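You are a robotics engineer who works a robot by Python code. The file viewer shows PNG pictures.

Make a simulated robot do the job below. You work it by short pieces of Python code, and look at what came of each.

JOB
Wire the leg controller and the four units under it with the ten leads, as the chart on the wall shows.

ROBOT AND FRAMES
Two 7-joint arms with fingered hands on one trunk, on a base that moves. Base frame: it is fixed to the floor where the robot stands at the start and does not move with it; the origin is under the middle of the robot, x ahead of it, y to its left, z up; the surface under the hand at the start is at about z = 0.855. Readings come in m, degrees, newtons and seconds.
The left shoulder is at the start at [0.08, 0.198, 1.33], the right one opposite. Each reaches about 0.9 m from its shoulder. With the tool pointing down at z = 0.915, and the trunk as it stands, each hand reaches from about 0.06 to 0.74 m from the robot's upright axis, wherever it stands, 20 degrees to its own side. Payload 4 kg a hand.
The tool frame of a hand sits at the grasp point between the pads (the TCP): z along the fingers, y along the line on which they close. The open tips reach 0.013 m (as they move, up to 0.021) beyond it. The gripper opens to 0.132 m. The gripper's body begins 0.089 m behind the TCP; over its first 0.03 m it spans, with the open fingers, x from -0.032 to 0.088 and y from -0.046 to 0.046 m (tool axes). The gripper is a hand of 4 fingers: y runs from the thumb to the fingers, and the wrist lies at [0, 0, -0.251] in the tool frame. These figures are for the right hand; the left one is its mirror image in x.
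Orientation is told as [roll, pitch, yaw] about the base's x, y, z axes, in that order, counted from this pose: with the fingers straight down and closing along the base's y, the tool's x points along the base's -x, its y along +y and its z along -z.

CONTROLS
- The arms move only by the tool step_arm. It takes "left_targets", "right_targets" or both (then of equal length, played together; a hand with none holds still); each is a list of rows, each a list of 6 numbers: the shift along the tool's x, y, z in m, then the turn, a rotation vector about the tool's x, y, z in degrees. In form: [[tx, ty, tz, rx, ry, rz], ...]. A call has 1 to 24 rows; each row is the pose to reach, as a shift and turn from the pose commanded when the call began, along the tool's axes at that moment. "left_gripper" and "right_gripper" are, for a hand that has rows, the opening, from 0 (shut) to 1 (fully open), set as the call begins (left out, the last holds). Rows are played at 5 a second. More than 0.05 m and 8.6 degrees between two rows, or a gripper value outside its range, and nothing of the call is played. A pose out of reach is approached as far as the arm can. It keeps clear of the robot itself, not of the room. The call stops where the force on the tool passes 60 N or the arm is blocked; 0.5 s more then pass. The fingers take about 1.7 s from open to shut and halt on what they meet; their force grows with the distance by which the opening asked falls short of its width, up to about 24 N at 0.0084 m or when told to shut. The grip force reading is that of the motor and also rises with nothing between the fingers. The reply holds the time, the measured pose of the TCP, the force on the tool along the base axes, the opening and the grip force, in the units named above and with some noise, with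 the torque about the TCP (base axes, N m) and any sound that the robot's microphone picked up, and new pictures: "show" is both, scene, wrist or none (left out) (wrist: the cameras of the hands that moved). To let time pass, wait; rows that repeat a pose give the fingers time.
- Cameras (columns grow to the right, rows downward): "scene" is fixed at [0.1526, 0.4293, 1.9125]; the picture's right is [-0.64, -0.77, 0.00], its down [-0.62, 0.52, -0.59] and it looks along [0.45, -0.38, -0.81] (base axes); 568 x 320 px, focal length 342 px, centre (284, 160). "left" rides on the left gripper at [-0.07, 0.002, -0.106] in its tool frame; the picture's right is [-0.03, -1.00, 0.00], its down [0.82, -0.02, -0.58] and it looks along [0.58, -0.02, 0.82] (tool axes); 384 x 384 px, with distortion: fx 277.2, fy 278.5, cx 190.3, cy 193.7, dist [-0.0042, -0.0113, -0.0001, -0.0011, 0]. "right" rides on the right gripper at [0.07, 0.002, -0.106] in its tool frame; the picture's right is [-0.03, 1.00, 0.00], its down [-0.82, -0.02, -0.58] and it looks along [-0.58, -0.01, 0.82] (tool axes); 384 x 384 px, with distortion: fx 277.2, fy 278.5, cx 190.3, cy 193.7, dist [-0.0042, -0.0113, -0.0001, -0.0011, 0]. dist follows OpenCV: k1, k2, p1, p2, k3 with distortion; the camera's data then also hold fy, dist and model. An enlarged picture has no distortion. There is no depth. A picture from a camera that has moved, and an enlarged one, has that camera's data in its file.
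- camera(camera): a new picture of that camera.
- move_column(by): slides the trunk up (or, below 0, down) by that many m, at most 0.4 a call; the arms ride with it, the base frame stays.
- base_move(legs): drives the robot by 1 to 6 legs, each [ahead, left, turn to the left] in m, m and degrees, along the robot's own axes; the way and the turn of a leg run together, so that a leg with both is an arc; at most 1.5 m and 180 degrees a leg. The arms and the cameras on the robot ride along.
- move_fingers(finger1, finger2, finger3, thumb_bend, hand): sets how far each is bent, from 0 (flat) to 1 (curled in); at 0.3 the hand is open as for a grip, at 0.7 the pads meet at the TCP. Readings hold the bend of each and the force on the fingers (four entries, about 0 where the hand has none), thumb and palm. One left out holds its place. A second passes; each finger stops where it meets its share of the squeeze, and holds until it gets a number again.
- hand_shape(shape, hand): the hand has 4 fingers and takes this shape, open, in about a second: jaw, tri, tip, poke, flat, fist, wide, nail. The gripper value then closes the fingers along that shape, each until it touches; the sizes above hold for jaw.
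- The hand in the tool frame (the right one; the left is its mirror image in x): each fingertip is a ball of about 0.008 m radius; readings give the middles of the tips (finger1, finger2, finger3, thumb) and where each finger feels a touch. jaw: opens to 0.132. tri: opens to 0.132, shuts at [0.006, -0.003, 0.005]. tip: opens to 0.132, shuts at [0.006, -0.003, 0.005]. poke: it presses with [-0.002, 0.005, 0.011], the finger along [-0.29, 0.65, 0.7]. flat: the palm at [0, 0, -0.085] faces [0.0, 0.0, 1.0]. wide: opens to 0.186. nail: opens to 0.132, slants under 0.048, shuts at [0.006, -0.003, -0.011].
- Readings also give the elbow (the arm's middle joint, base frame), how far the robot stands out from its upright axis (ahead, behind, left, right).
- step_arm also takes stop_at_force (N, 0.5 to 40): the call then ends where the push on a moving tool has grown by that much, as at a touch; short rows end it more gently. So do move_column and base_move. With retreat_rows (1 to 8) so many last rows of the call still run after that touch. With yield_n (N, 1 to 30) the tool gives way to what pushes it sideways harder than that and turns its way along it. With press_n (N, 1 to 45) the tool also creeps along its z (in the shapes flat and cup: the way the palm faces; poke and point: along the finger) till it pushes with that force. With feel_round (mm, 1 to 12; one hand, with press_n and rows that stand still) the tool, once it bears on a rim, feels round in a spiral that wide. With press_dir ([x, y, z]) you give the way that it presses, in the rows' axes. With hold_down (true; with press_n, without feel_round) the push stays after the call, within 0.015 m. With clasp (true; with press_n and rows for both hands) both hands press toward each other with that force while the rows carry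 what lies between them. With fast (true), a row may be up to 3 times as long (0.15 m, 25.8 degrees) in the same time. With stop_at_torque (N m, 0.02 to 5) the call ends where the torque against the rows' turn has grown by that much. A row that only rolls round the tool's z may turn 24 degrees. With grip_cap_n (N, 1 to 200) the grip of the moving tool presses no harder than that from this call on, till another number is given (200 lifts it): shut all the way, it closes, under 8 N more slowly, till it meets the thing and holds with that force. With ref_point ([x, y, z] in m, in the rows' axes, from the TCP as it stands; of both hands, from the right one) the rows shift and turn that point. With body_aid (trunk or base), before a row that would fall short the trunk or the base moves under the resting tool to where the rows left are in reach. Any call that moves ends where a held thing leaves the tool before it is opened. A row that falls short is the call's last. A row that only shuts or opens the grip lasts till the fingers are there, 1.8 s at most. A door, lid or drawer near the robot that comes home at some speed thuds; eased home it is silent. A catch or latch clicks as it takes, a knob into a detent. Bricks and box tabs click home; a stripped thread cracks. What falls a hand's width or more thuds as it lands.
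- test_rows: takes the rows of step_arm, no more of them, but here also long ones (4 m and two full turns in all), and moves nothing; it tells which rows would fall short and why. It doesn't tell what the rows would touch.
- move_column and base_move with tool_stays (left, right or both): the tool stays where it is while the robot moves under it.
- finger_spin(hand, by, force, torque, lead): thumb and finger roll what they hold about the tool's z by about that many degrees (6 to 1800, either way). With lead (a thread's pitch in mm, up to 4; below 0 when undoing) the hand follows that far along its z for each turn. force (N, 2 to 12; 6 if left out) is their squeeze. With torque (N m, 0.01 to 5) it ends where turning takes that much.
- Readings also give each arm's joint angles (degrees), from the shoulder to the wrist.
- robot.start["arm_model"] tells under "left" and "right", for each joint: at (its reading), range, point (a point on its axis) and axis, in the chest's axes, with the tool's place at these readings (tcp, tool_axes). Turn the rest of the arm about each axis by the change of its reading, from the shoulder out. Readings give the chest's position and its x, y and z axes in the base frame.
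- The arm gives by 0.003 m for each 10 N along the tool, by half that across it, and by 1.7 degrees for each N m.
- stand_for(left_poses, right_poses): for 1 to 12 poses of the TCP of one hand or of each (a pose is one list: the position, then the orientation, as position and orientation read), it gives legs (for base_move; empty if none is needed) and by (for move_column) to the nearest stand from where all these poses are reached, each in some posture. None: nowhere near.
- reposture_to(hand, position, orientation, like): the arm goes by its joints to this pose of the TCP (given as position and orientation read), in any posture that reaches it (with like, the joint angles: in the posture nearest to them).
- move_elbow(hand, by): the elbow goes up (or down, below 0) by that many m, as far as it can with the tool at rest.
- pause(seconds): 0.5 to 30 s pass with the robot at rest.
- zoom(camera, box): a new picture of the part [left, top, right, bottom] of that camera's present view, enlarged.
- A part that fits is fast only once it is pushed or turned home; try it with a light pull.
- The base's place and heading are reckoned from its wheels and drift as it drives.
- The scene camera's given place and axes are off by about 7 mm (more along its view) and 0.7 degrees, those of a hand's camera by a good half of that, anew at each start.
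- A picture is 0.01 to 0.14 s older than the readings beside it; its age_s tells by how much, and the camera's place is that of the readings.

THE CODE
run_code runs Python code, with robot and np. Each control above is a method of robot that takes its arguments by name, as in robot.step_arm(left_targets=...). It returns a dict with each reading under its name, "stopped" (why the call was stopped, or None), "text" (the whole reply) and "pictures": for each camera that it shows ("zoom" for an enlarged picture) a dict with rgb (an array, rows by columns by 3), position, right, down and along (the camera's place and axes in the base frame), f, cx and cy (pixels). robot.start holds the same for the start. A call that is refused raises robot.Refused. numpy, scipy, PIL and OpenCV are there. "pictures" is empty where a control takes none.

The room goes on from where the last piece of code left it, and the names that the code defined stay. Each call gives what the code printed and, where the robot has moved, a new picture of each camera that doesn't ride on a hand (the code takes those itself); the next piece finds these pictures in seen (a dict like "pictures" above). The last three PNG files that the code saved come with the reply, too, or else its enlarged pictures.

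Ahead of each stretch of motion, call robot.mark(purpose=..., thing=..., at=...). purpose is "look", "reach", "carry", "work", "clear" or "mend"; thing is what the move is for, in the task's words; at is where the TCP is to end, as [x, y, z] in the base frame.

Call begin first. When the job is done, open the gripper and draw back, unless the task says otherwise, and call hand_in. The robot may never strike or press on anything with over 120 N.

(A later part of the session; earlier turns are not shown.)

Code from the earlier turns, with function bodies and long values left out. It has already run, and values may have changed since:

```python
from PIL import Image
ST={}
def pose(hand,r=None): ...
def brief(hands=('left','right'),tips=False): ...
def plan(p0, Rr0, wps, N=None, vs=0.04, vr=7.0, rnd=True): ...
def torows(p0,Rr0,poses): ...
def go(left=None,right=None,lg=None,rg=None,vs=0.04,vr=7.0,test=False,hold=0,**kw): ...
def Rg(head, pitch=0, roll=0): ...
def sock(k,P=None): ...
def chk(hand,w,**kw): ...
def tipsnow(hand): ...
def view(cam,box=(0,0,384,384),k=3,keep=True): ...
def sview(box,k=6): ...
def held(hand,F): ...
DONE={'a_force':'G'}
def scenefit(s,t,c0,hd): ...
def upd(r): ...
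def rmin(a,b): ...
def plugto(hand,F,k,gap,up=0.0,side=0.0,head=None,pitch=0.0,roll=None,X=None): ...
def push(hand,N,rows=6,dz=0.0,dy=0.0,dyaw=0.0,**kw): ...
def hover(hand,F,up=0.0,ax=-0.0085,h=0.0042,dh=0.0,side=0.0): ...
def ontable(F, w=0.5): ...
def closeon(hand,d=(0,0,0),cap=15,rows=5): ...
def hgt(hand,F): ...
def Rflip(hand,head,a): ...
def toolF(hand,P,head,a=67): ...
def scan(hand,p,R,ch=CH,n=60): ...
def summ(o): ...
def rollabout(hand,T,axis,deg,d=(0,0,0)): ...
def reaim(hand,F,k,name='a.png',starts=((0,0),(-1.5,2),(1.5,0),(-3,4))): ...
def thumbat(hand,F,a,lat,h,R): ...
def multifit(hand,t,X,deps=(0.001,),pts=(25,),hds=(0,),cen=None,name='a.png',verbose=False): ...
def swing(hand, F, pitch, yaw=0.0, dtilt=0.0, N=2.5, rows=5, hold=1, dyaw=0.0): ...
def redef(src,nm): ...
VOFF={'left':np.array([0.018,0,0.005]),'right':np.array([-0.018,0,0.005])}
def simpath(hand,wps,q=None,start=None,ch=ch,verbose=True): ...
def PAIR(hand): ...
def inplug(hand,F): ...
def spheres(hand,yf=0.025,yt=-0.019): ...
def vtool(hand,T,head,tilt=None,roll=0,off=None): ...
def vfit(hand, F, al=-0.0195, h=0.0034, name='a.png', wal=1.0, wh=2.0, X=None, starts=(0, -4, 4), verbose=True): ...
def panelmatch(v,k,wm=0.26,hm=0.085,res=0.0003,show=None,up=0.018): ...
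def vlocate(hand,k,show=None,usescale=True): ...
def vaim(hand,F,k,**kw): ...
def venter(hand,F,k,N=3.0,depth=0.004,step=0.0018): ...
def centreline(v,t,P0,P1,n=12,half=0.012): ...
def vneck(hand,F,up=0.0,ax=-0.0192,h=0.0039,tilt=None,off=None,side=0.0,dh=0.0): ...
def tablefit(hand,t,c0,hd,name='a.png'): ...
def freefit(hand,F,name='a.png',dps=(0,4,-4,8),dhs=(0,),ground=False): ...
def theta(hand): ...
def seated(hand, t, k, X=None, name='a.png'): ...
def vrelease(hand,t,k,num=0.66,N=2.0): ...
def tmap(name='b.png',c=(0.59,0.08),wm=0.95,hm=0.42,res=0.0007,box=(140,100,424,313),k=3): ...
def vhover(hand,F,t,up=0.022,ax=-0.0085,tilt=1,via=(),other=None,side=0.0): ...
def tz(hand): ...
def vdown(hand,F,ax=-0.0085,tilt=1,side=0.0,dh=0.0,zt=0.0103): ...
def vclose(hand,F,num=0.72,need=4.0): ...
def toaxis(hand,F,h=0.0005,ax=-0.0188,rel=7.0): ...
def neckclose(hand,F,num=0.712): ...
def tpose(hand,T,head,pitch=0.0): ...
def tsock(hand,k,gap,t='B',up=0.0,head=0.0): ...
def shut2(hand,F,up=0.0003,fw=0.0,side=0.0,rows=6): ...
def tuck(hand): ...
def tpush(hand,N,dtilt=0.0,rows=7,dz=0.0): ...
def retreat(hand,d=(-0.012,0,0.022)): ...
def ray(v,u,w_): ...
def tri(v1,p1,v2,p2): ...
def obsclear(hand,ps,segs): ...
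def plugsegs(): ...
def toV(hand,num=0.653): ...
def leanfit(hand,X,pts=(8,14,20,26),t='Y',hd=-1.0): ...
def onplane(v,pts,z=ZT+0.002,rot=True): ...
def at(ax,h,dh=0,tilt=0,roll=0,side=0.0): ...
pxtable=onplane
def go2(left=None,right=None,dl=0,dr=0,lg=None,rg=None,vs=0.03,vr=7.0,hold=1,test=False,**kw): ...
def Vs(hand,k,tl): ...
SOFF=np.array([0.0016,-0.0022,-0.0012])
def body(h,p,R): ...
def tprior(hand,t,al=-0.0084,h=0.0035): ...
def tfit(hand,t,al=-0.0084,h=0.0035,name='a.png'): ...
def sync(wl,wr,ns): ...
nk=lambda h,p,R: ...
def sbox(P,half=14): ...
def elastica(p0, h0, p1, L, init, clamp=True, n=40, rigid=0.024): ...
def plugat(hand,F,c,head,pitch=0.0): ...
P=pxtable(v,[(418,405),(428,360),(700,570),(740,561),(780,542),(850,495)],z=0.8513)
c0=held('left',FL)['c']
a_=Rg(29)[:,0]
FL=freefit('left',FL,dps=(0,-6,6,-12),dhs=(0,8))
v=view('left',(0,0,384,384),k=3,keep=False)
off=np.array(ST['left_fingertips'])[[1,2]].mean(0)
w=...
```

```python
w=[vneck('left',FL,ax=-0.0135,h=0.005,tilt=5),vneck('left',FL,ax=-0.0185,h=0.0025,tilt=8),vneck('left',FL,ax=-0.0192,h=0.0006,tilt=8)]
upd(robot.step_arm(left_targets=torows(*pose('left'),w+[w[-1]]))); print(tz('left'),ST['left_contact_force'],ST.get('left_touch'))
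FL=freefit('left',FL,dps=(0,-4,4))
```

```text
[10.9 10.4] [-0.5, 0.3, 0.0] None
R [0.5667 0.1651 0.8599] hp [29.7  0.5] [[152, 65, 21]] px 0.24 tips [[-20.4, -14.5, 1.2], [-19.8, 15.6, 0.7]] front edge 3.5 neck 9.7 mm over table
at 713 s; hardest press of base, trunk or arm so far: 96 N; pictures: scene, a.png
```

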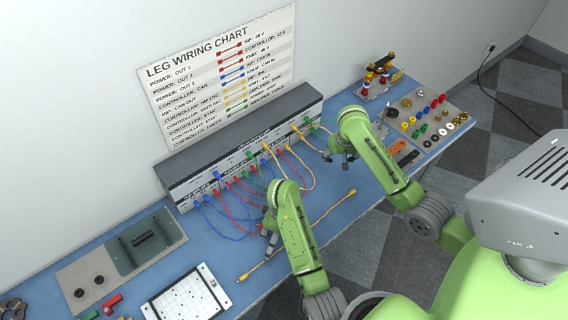

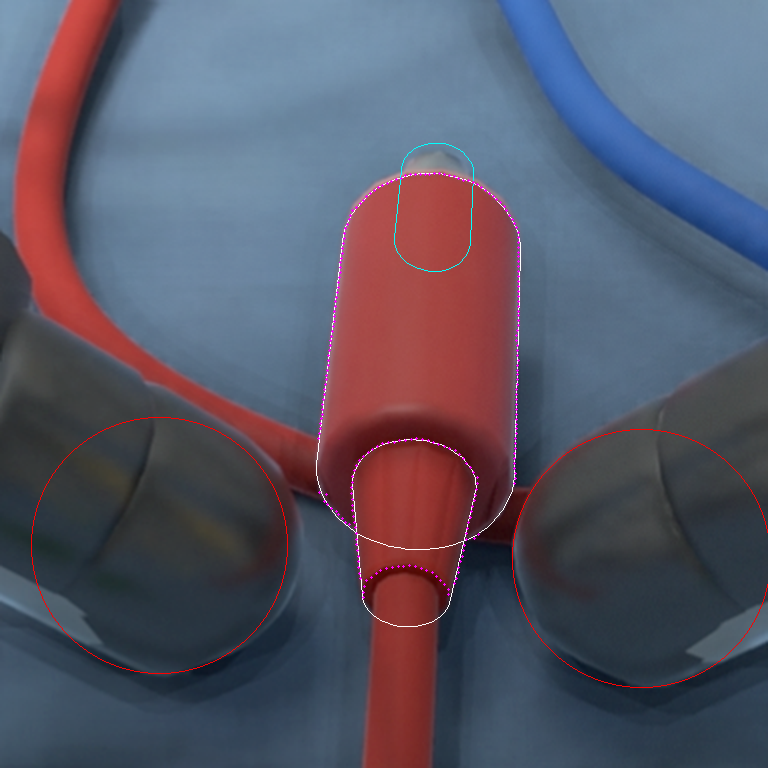

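```python
FL=neckclose('left',FL)
s=sview((190,140,380,300),k=6); tmap('b.png',k=6,res=0.0004,wm=0.5,hm=0.36,c=(0.6,0.12))
```

```text
contact angles (down, ahead) [(11, 9), (8, -3)] dist 18.2 ff [6.8, 6.7] [[0.0185, 0.0089, 0.0052], [0.0188, -0.0093, 0.0052]] [-0.4, 0.2, -0.3]
  held R hpr [29.7  0.   0. ] [[128, 29, 17]] px 0.28 pinch in plug [-20.2   0.3   1.4] dist 18.2 ff [6.8, 6.7]
at 714 s; hardest press of base, trunk or arm so far: 96 N; pictures: scene, a.png, b.png
```

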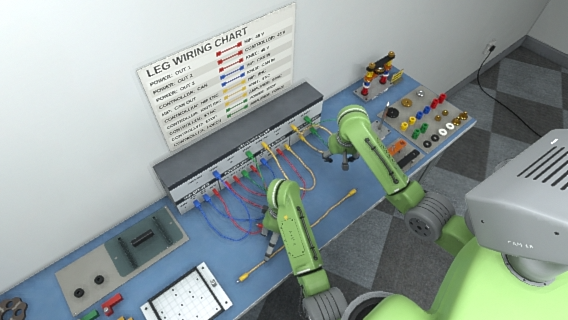

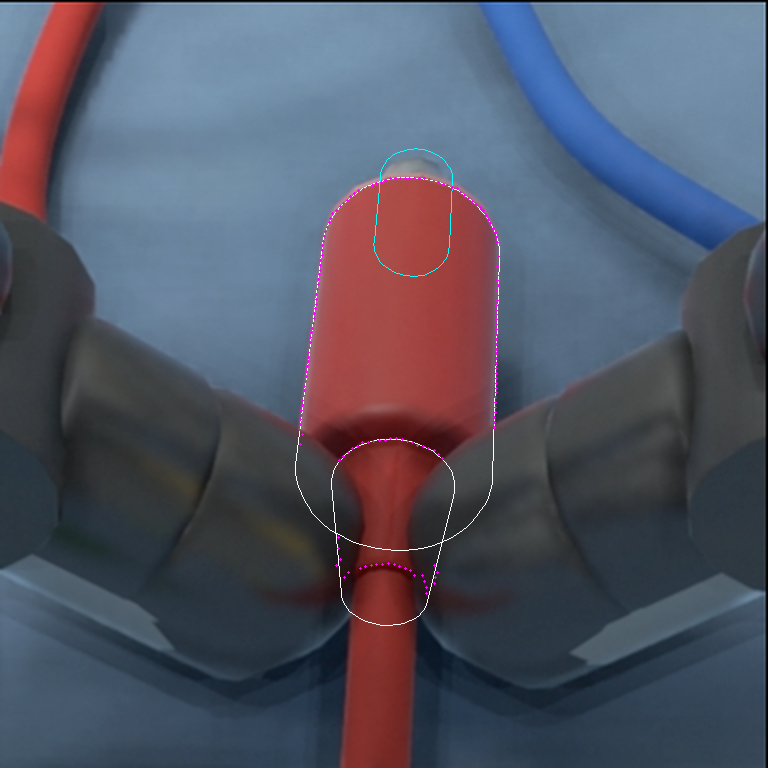

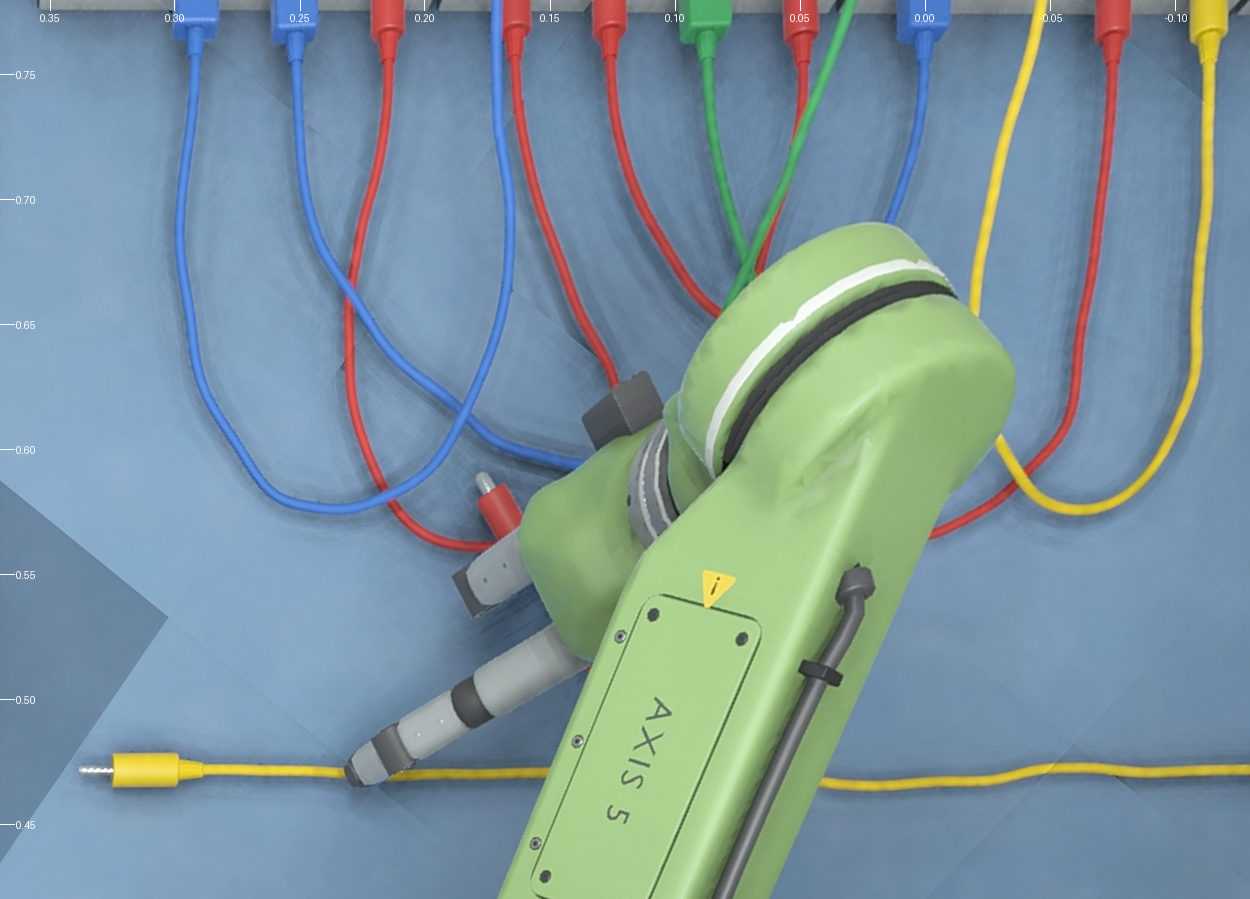

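```python
off=np.array(ST['left_fingertips'])[[1,2]].mean(0); T0=tipsnow('left')[[1,2]].mean(0)
w=[vtool('left',T0+[0.001,0,0.025],28,8,off=off),vtool('left',[0.575,0.152,0.94],17,8,off=off),vtool('left',[0.635,0.14,0.972],5,8,off=off),vtool('left',sock('c_48')+SOFF+[-0.07,0,0.003],0,8,off=off)]
chk('left',w); go(left=w,test=True)
robot.mark(purpose='carry',thing='red plug to CONTROLLER 48 V',at=w[-1][0].tolist())
go(left=w,vs=0.02,vr=5,hold=1); brief(('left',),tips=True); print(theta('left'))
FL=vaim('left',FL,'c_48',al=-0.020,h=0.0014,wh=1.5,wal=3)
v=view('left',(0,0,384,384),k=3,keep=False); Image.fromarray(v['rgb']).rotate(180).save('b.png')
```

```text
left clearance mm {'table': (7.9, 'f2_0')}
6 rows: every row is in reach
left fingertips at the last pose, as now bent (base frame): [[0.67, 0.032, 0.984], [0.708, 0.125, 0.972], [0.708, 0.143, 0.972], [0.668, 0.235, 0.986]]
t 716.8 stopped: None
  left [0.6879 0.1343 0.9748] [-0.2, 7.9, -179.8] F [-0.2, 0.2, 0.1] open 0.1876 grip 7.3 ff [0.0, 6.9, 7.0, 0.0, 0.0, 0.0] q [ -14.   32.   46.   34.   46. -132.  -29.]
    tips [[-0.0176, 0.1024, -0.0122], [0.0187, 0.008, 0.0048], [0.0188, -0.0093, 0.0052], [-0.0189, -0.1015, -0.0142]] [0.02, 0.7, 0.69, 0.0]
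   ["left joints allow a turn about the tool's z of: [150.0, -210.0]", 'hardest press of base, trunk or arm so far: 96 N', 'stops so far: 2']
contact angles (down, ahead) [(7, 8), (21, 4)] dist 17.3 ff [6.9, 7.0]
  c_48 match [3.13 0.26] scale -1.07% roll -0.12 cc 0.90 area 58 | seen ([3.08, -0.03], np.float64(6.9), np.float64(6.7)) -> off map (x,y,z) [ 1.79 -3.02 -1.03]
  held R hpr [-0.4 -1.3  0. ] [[124, 23, 20]] px 0.32 pinch in plug [-19.9   0.6   1.4] dist 17.3 ff [6.9, 7.0]
  tip rel (in,left,up) [-27.64   1.51   0.76]
at 717 s; hardest press of base, trunk or arm so far: 96 N; pictures: scene, a.png, b.png
```

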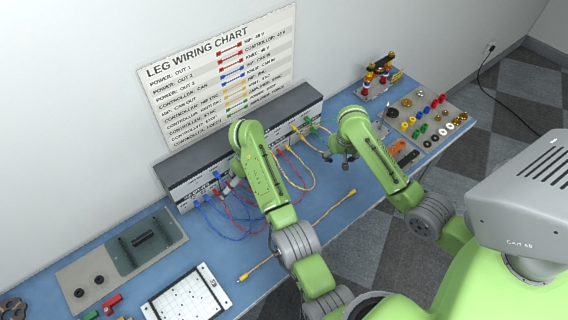

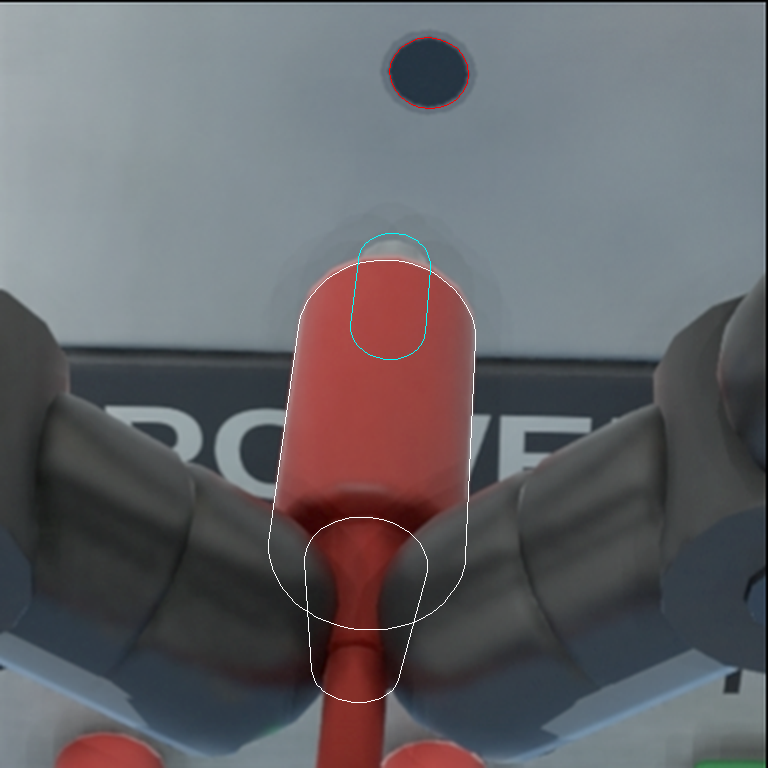

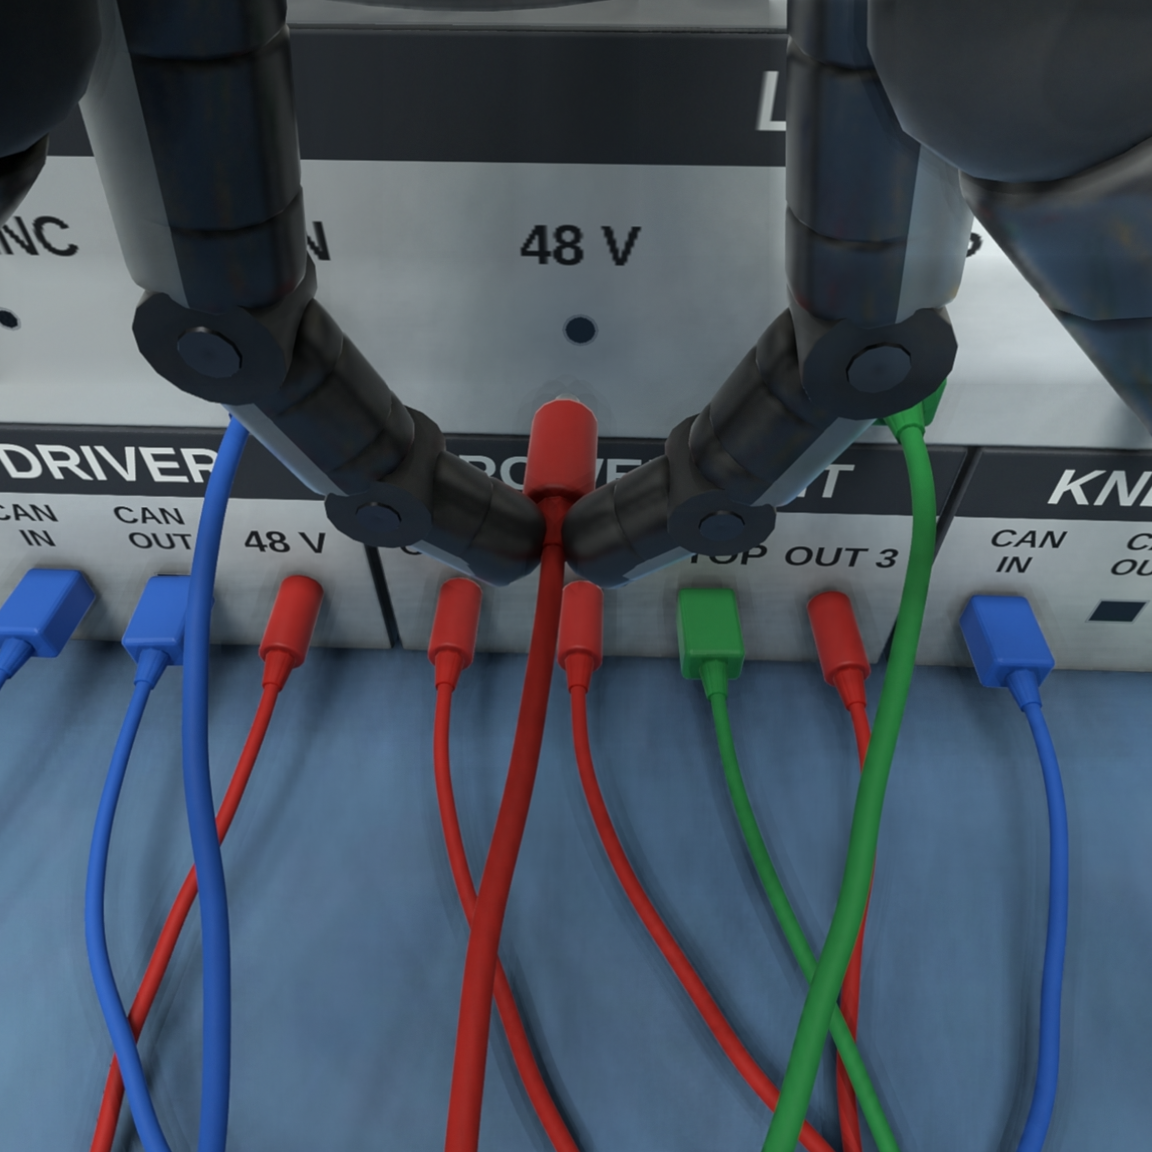

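```python
NK=dict(al=-0.020,h=0.0014,wh=1.5,wal=3)
w=[plugto('left',FL,'c_48',0.003,X=FL['X'],pitch=-0.5)]
go(left=w,vs=0.012,hold=1); print(theta('left'))
FL=vaim('left',FL,'c_48',**NK)
```

```text
contact angles (down, ahead) [(17, -1), (6, -3)] dist 17.3 ff [7.0, 7.0]
  c_48 match [0.78 1.02] scale -0.95% roll -0.11 cc 0.93 area 52 -> off map (x,y,z) [ 1.37 -0.57 -1.59]
  held R hpr [-0.2 -0.7  0. ] [[118, 24, 20]] px 0.15 pinch in plug [-20.1   0.7   1.5] dist 17.3 ff [7.0, 7.0]
  tip rel (in,left,up) [-2.14 -0.63 -0.05]
at 718 s; hardest press of base, trunk or arm so far: 96 N; pictures: scene, a.png
```

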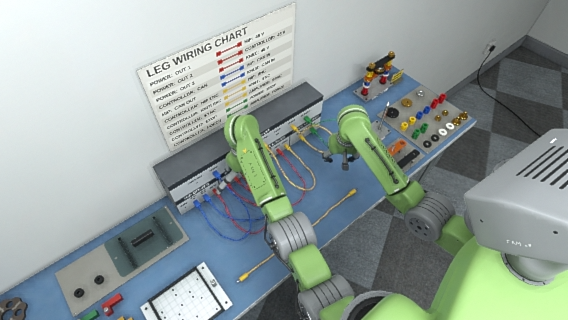

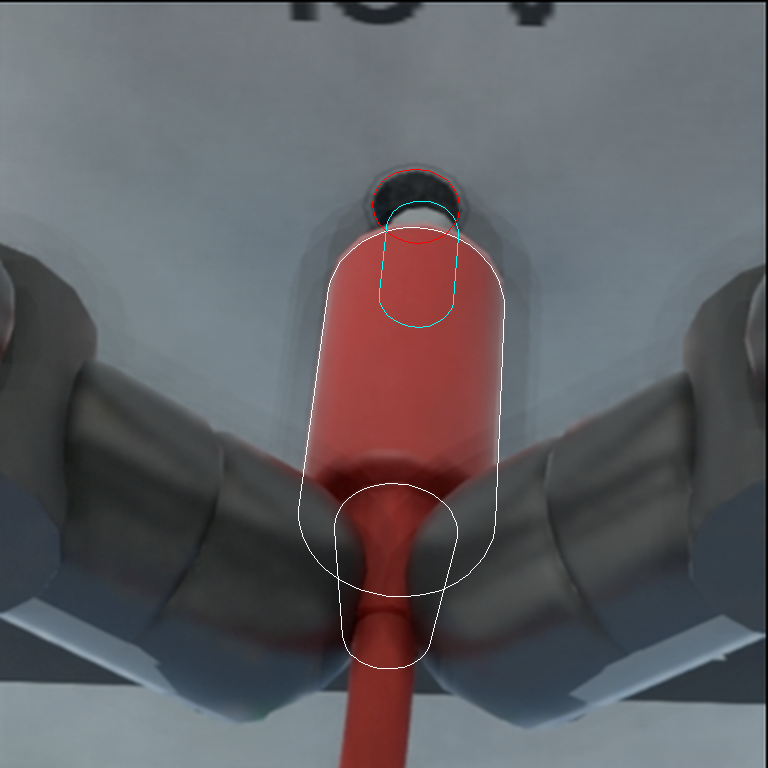

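```python
FL['e']=np.array([-0.00214,-0.00045,-0.0001])
FL=venter('left',FL,'c_48',N=4,depth=0.0055,**NK)
```

```text
enter: moved [ 5.6 -1.5 -0.3] F [-2.1, 0.2, -0.8] ff [0.0, 7.3, 7.4, 0.0, 0.1, 0.1] [] stopped in row 5 ( of 5 [None, [0.0186, 0.0033, 0.0055], [0.0188, -0.0037, 0.0055], None]
   contact angles (down, ahead) [(8, -1), (3, 0)] dist 17.3 ff [7.3, 7.4]
  c_48 match [ 2.77 -0.31] scale -2.00% roll -0.04 cc 0.94 area 50 -> off map (x,y,z) [ 2.81 -2.5  -1.27]
  held R hpr [-0.1  2.   0. ] [[124, 22, 18]] px 0.28 pinch in plug [-20.1   0.6   1.9] dist 17.3 ff [7.3, 7.4]
  tip rel (in,left,up) [ 2.09 -0.04  0.96]
at 719 s; hardest press of base, trunk or arm so far: 96 N; pictures: scene, a.png
```

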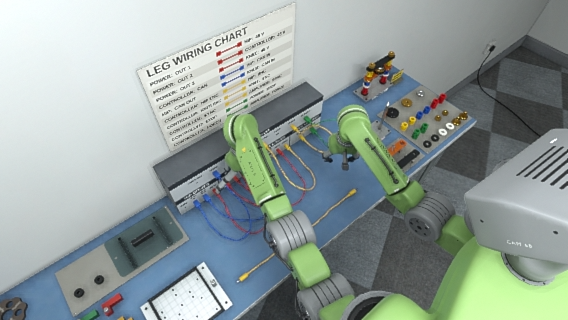

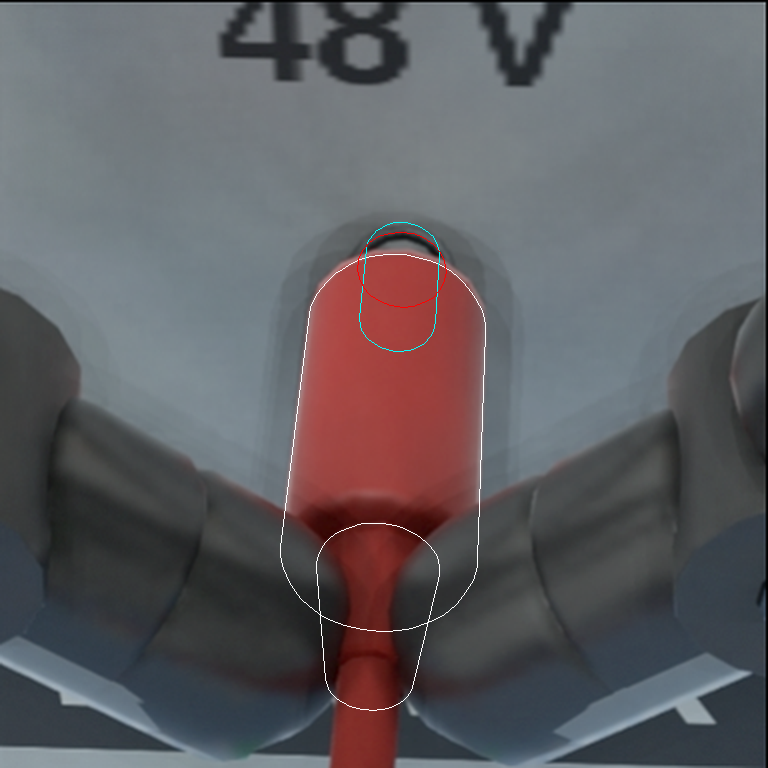

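```python
ok=push('left',12,rows=9,dz=0.0003); print(theta('left'))
FL=vaim('left',FL,'c_48',**NK)
```

```text
push: moved [ 2.2 -0.3 -0.5] F [-9.6, 1.1, -0.6] mean [-7.9, -0.07, -0.41] ff [0.0, 8.5, 8.7, 0.0, 0.1, 0.0] [] None [None, [0.0189, 0.0031, 0.0059], [0.0188, -0.0031, 0.0063], None]
  tips to panel mm [73.3 35.2 34.9 75.3] [[-0.0176, 0.1024, -0.0122], [0.0185, 0.0095, 0.0051], [0.0188, -0.0093, 0.0052], [-0.0189, -0.1015, -0.0142]]
contact angles (down, ahead) [(7, 4), (10, 0)] dist 18.8 ff [8.5, 8.7]
  c_48 match [2.17 0.27] scale -1.34% roll -0.10 cc 0.94 area 49 -> off map (x,y,z) [ 1.83 -1.93 -1.21]
  held R hpr [0.9 3.  0. ] [[127, 18, 11]] px 0.40 pinch in plug [-20.    0.2   2.8] dist 18.8 ff [8.5, 8.7]
  tip rel (in,left,up) [5.32 0.26 0.27]
at 722 s; hardest press of base, trunk or arm so far: 96 N; pictures: scene, a.png
```

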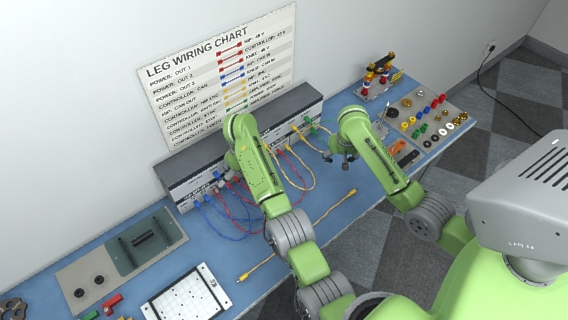

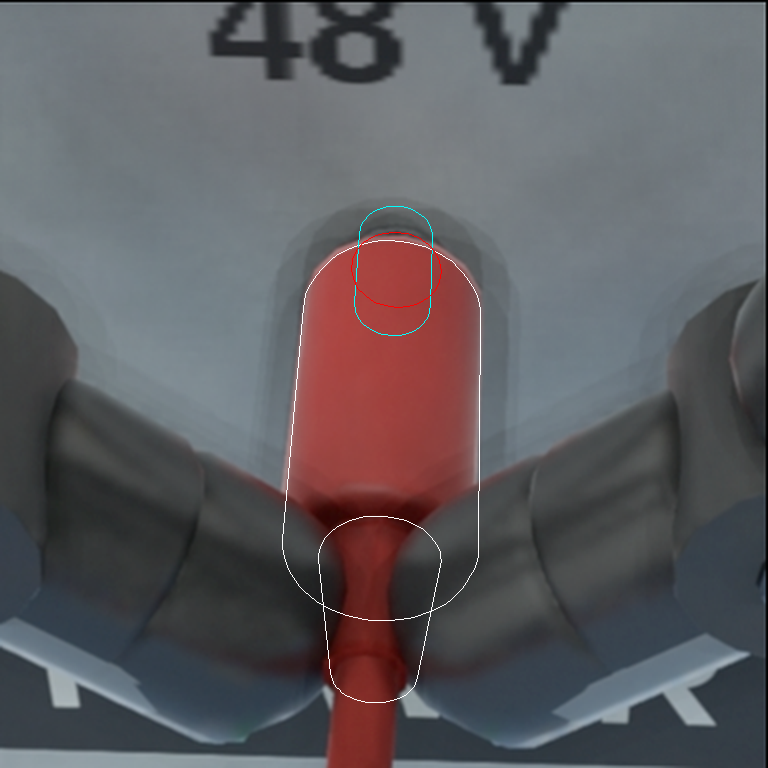

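```python
ok=push('left',17,rows=9,dz=0.0003); print(theta('left'))
FL=vaim('left',FL,'c_48',**NK)
```

```text
push: moved [ 5.  -1.3  1.5] F [-13.9, 0.7, 1.7] mean [-10.57, 0.27, 0.24] ff [0.1, 9.8, 10.8, 0.1, 0.0, 0.0] ['heard: snap'] None [None, [0.0201, 0.0044, 0.0062], [0.0211, -0.0049, 0.0058], None]
  tips to panel mm [68.3 30.2 29.9 70.3] [[-0.0176, 0.1024, -0.0122], [0.0185, 0.0095, 0.0051], [0.0188, -0.0093, 0.0052], [-0.0189, -0.1015, -0.0142]]
contact angles (down, ahead) [(12, 17), (8, 28)] dist 18.8 ff [9.8, 10.8]
  c_48 match [3.16 0.26] scale -1.19% roll -0.01 cc 0.94 area 46 -> off map (x,y,z) [ 1.56 -2.94 -1.07]
  held R hpr [ 0.8 -4.   0. ] [[124, 11, 7]] px 0.29 pinch in plug [-19.8  -0.    0.6] dist 18.8 ff [9.8, 10.8]
  tip rel (in,left,up) [10.07  0.11 -1.31]
at 724 s; hardest press of base, trunk or arm so far: 96 N; pictures: scene, a.png
```

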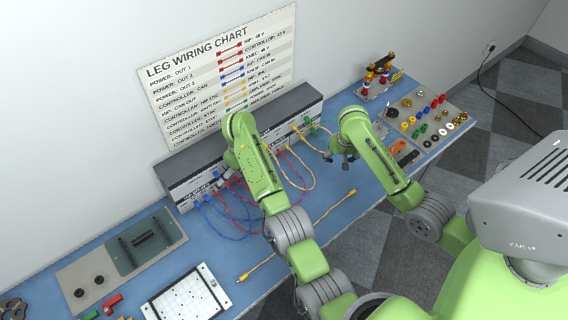

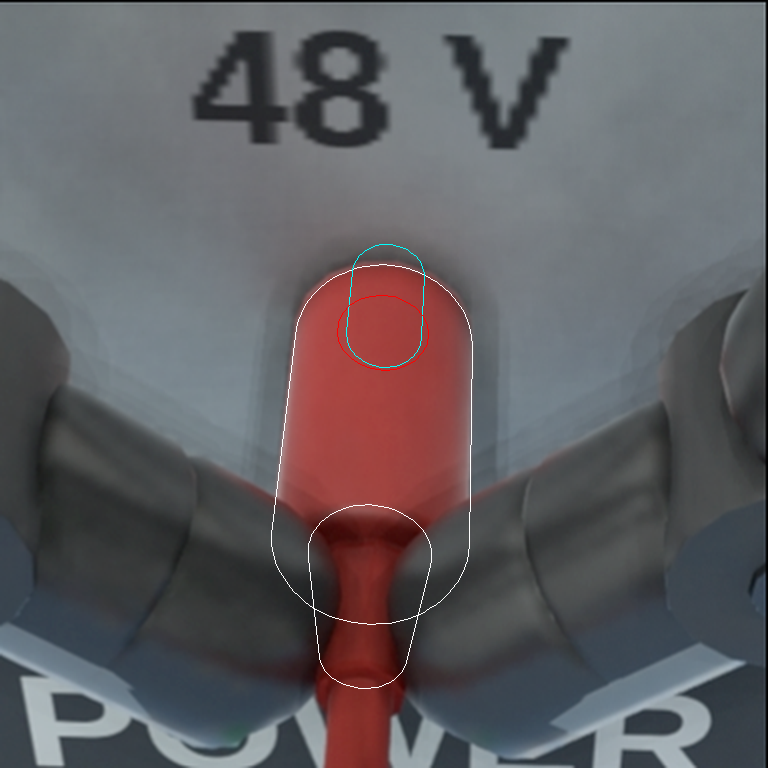

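```python
r_=vrelease('left','R','c_48',num=0.66)
print(DONE.get('c_48'))
s=sview((190,140,380,300),k=6); tmap('b.png',k=6,res=0.0006,wm=0.8,hm=0.42,c=(0.59,0.05))
```

```text
pull: moved mm [-2.7  1.5 -0.8] F [3.5, -1.0, 0.8] mean [-0.44, 0.09, 0.8] [] None
[[0.0179, 0.015, 0.0052], [0.0177, -0.015, 0.0055]] [-0.1, 0.3, -0.5] None
  c_48 match [ 2.77 -0.27] scale -1.29% roll -0.12 cc 0.96 area 51 -> off map (x,y,z) [ 1.74 -2.55 -0.63]
  c_48: in by 9.5 of 9.5 mm [[154, 26, 7]] px 0.37
None
at 726 s; hardest press of base, trunk or arm so far: 96 N; pictures: scene, a.png, b.png
```

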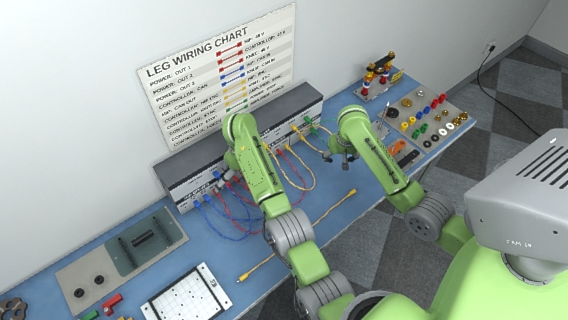

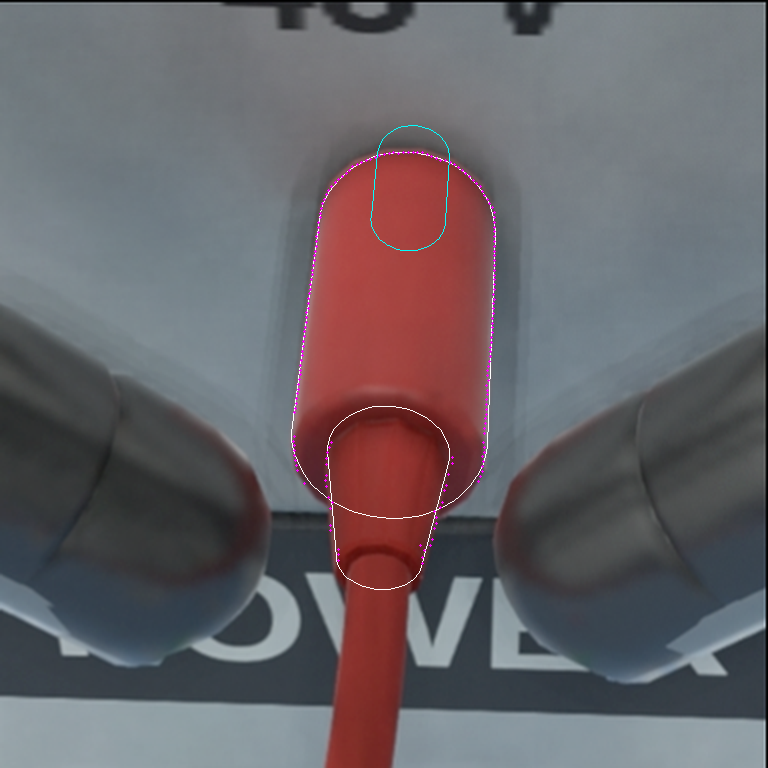

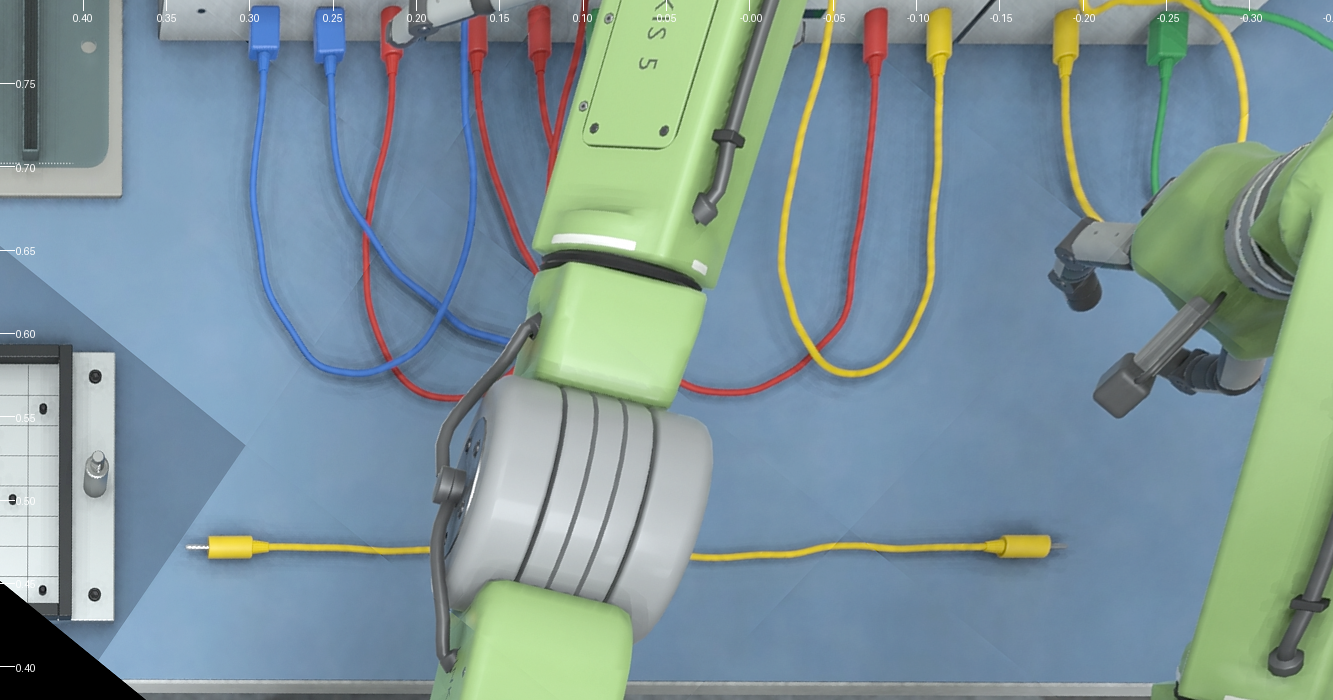

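```python
DONE['c_48']='R'
s=sview((140,100,424,313),k=6)
FY=scenefit(s,'Y',(0.470,0.312),90); FY2=scenefit(s,'Y',(0.472,-0.165),-90)
F0=dict(FY,c=FY['c']+[-0.0005,-0.002,0])
p,R=pose('left')
for tl in (2,8):
    wl=[(p+[-0.008,0,0.028],R),vtool('left',[0.66,0.19,1.02],15,8),vtool('left',[0.51,0.29,0.945],75,tl),vneck('left',F0,up=0.02,ax=-0.008,tilt=tl,off=VOFF['left'])]
    chk('left',wl); print({k:v for k,v in obsclear('left',plan(p,R,wl,vs=0.005,vr=2),plugsegs()).items() if v[0]<15})
    go(left=wl+[vneck('left',F0,up=0.0,ax=-0.008,tilt=tl,off=VOFF['left'])],test=True)
Image.fromarray(s['rgb']).resize((1136,852)).save('a.png')
```

```text
Y c [0.4705 0.3125 0.8565] head/pitch/roll [90.3  0.   0. ] {} med px 0.18 [169]
Y c [ 0.471  -0.1615  0.8565] head/pitch/roll [-89.9   0.    0. ] {} med px 0.14 [158]
left clearance mm {'panel': (27.0, 'f2_0'), 'table': (21.9, 'f3_0')}
{'c_48': (9.2, 'f3_0'), 'c_48_n': (4.7, 'f3_0')}
15 rows: every row is in reach
left fingertips at the last pose, as now bent (base frame): [[0.571, 0.266, 0.876], [0.484, 0.302, 0.861], [0.454, 0.301, 0.861], [0.368, 0.263, 0.879]]
left clearance mm {'panel': (27.0, 'f2_0'), 'table': (21.9, 'f3_0')}
{'c_48': (9.2, 'f3_0'), 'c_48_n': (4.7, 'f3_0')}
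15 rows: every row is in reach
left fingertips at the last pose, as now bent (base frame): [[0.571, 0.264, 0.872], [0.484, 0.302, 0.861], [0.454, 0.301, 0.861], [0.368, 0.261, 0.874]]
at 726 s; hardest press of base, trunk or arm so far: 96 N; pictures: scene, a.png
```

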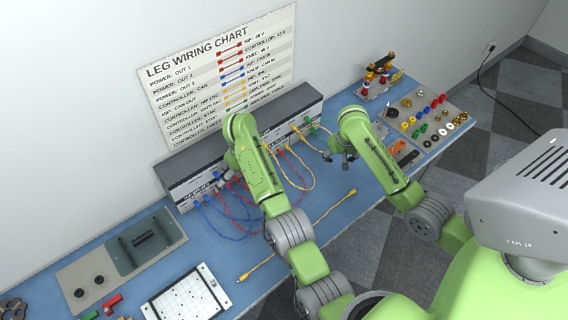

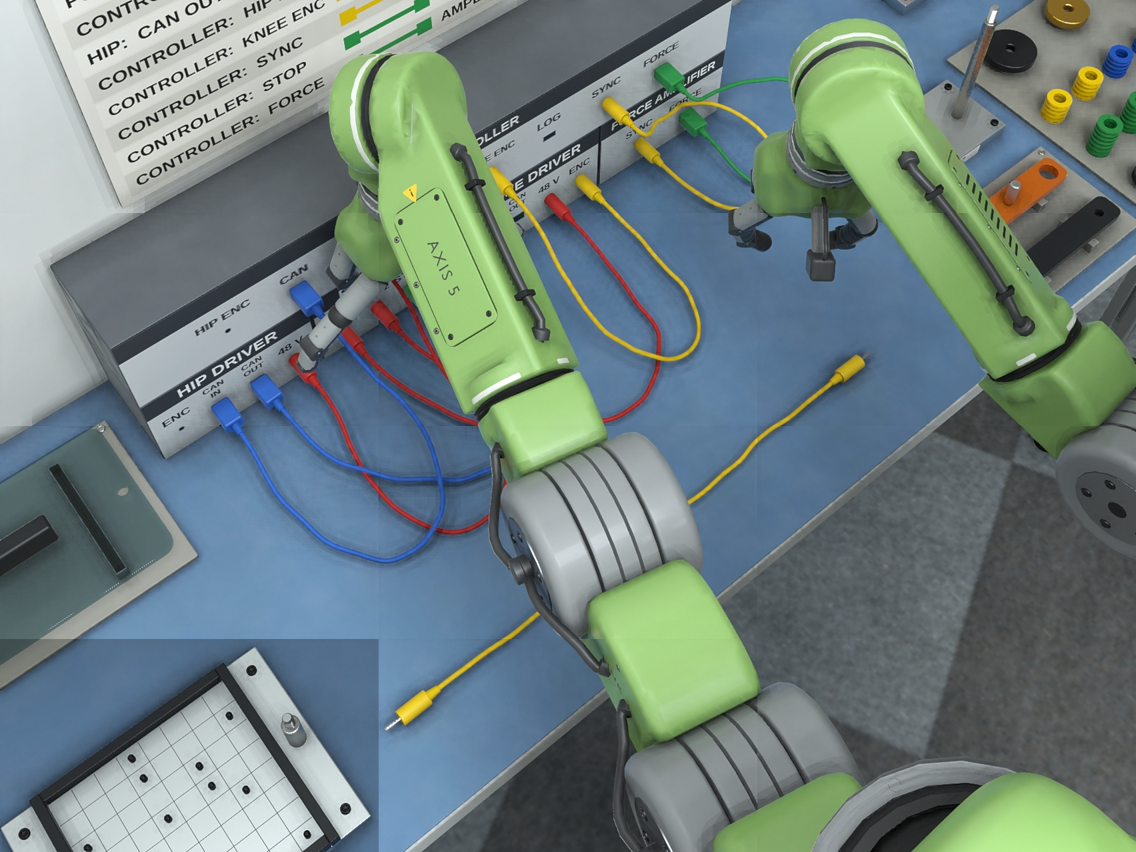

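```python
tl=2
wl=[(p+[-0.008,0,0.028],R),vtool('left',[0.66,0.19,1.02],15,8),vtool('left',[0.51,0.29,0.945],75,tl),vneck('left',F0,up=0.02,ax=-0.008,tilt=tl,off=VOFF['left'])]
robot.mark(purpose='reach',thing='yellow plug for HIP ENC',at=wl[-1][0].tolist())
go(left=wl,vs=0.035,vr=7,hold=1); brief(('left',),tips=True)
FL=tablefit('left','Y',F0['c'],90.3)
s=sview((140,100,424,313),k=6); tmap('b.png',k=6,res=0.0006,wm=0.8,hm=0.42,c=(0.59,0.05))
```

```text
t 729.8 stopped: None
  left [0.4685 0.2832 0.8844] [0.1, 1.8, -89.7] F [-0.1, 0.4, -0.5] open 0.1876 grip 0.0 ff [0.0, 0.0, 0.1, 0.1, 0.0, 0.0] q [   2.  -38.   91.   53.   49. -135.   49.]
    tips [[-0.0176, 0.1024, -0.0122], [0.0179, 0.015, 0.0052], [0.0177, -0.015, 0.0055], [-0.0189, -0.1015, -0.0142]] [0.02, 0.66, 0.66, 0.0]
   ["left joints allow a turn about the tool's z of: [240.0, -120.0]", 'hardest press of base, trunk or arm so far: 96 N', 'stops so far: 2']
Y [0.4698 0.3095 0.8561] head 90.3 [[167, 64, 17]] px 0.22 tips [[-8.3, -13.6, 23.7], [-8.4, 16.4, 23.3]]
at 730 s; hardest press of base, trunk or arm so far: 96 N; pictures: scene, a.png, b.png
```

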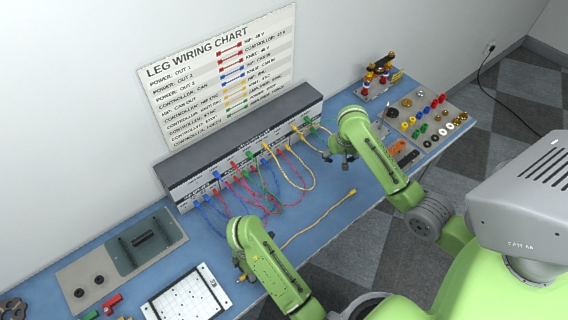

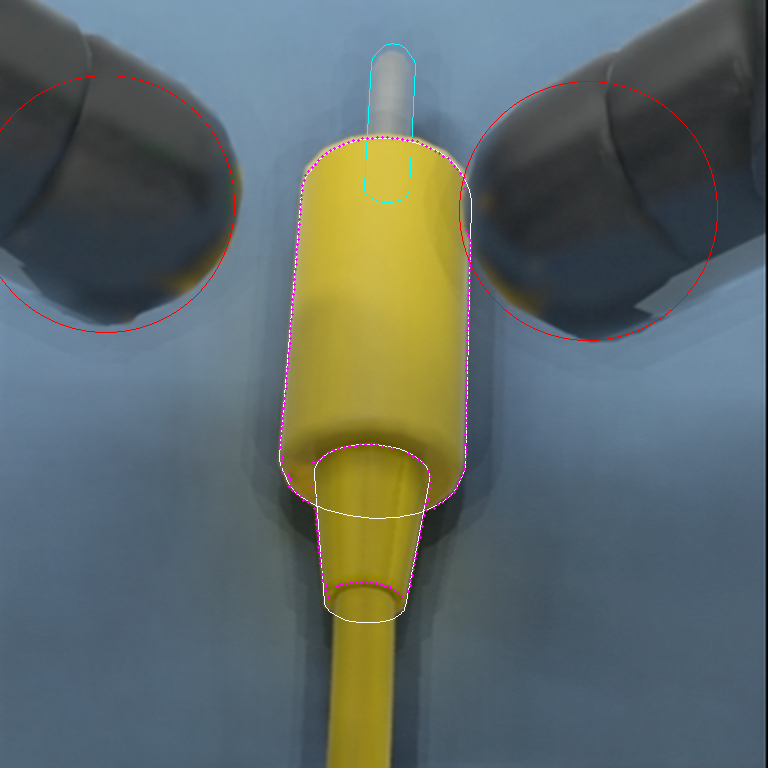

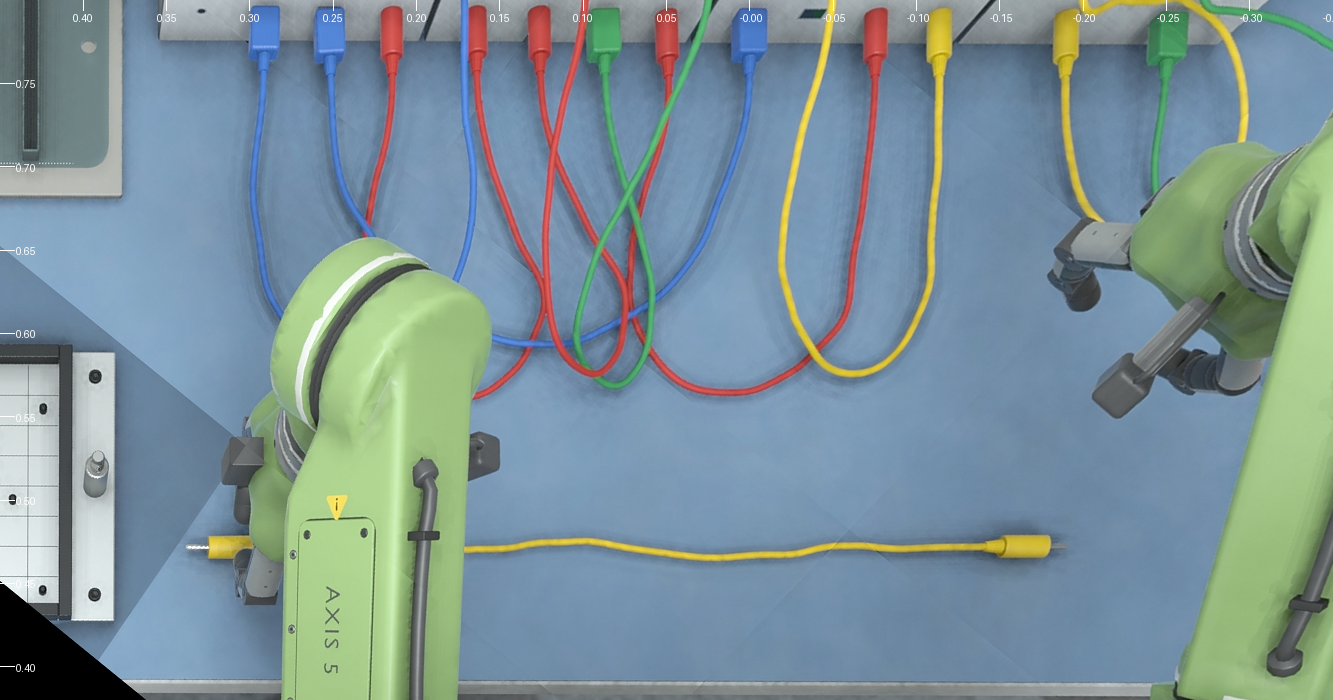

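```python
FL=vdown('left',FL,ax=-0.007,tilt=2,zt=0.0098)
print(inplug('left',FL))
```

```text
tips over table [11.8 11.8] F [0.2, 0.7, -0.2] touch None
  tips over table [11.3 11.3] F [0.9, -0.2, 0.0] touch None
  tips over table [8.4 8.4] F [0.1, -0.6, 0.9] touch [None, [0.0137, 0.0131, 0.0153], None, None]
Y [0.4703 0.3111 0.8549] head 90.4 [[174, 48, 17]] px 0.26 tips [[-7.3, -15.3, 3.6], [-7.6, 14.7, 3.6]]
[[ -7.3 -15.3   3.6]
 [ -7.6  14.7   3.6]]
at 733 s; hardest press of base, trunk or arm so far: 96 N; pictures: scene, a.png
```

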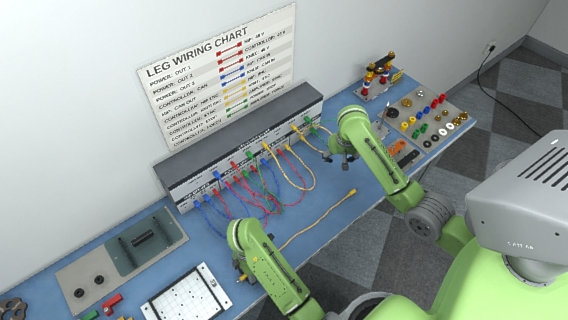

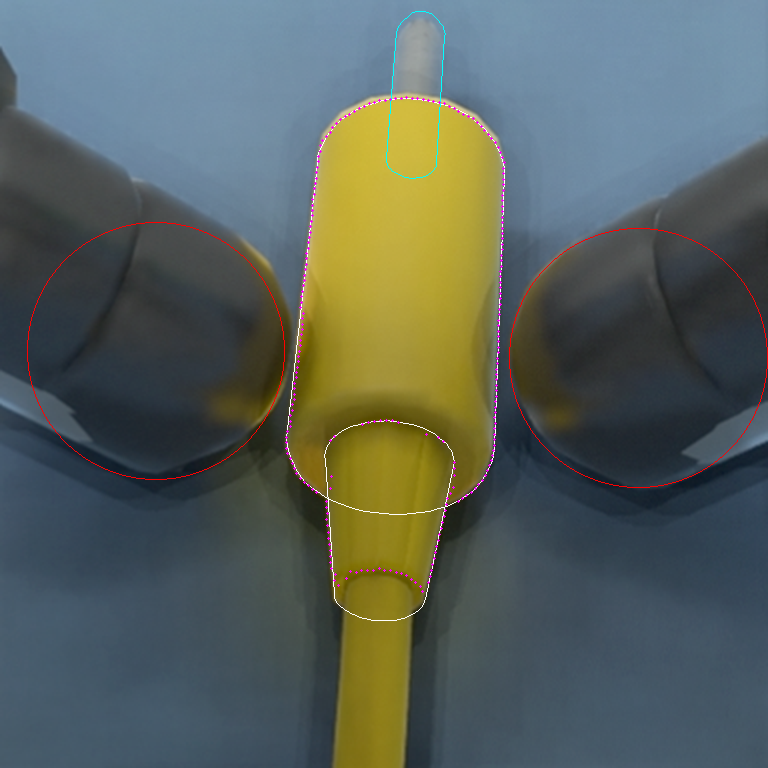

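```python
FL=vclose('left',FL,num=0.716)
for cl in (True,False):
  for p1 in [(0.566,0.175),(0.566,0.185)]:
    h,P=elastica(np.array([0.471,-0.1375]),90,np.array(p1),0.428,[90,120,100,60,30],clamp=cl); i=P[:,0].argmin()
    print(cl,p1,'end heading %.0f'%h,'xmin at',P[i].round(3))
```

```text
contact angles (down, ahead) [(50, -7), (17, 2)] dist 22.9 ff [6.4, 5.7] [[0.0178, 0.0119, 0.007], [0.018, -0.011, 0.0058]] F [-1.3, 0.0, 2.6]
Y c [0.47   0.3111 0.8556] hpr [90.7  0.3  0. ] {} {} med px 0.27 [[125, 44, 18]]
  pinch in plug mm [-43.4   0.5   3.9] plug-in-hand hpr [-0.2 48.  -0. ] tips [[-7.5, -11.3, 3.1], [-7.4, 11.6, 4.4]]
h 3.72 along -7.5 dist 22.9
True (0.566, 0.175) end heading -2 xmin at [0.396 0.071]
True (0.566, 0.185) end heading 2 xmin at [0.399 0.073]
False (0.566, 0.175) end heading 12 xmin at [0.381 0.026]
False (0.566, 0.185) end heading 15 xmin at [0.385 0.018]
at 734 s; hardest press of base, trunk or arm so far: 96 N; pictures: scene, a.png
```

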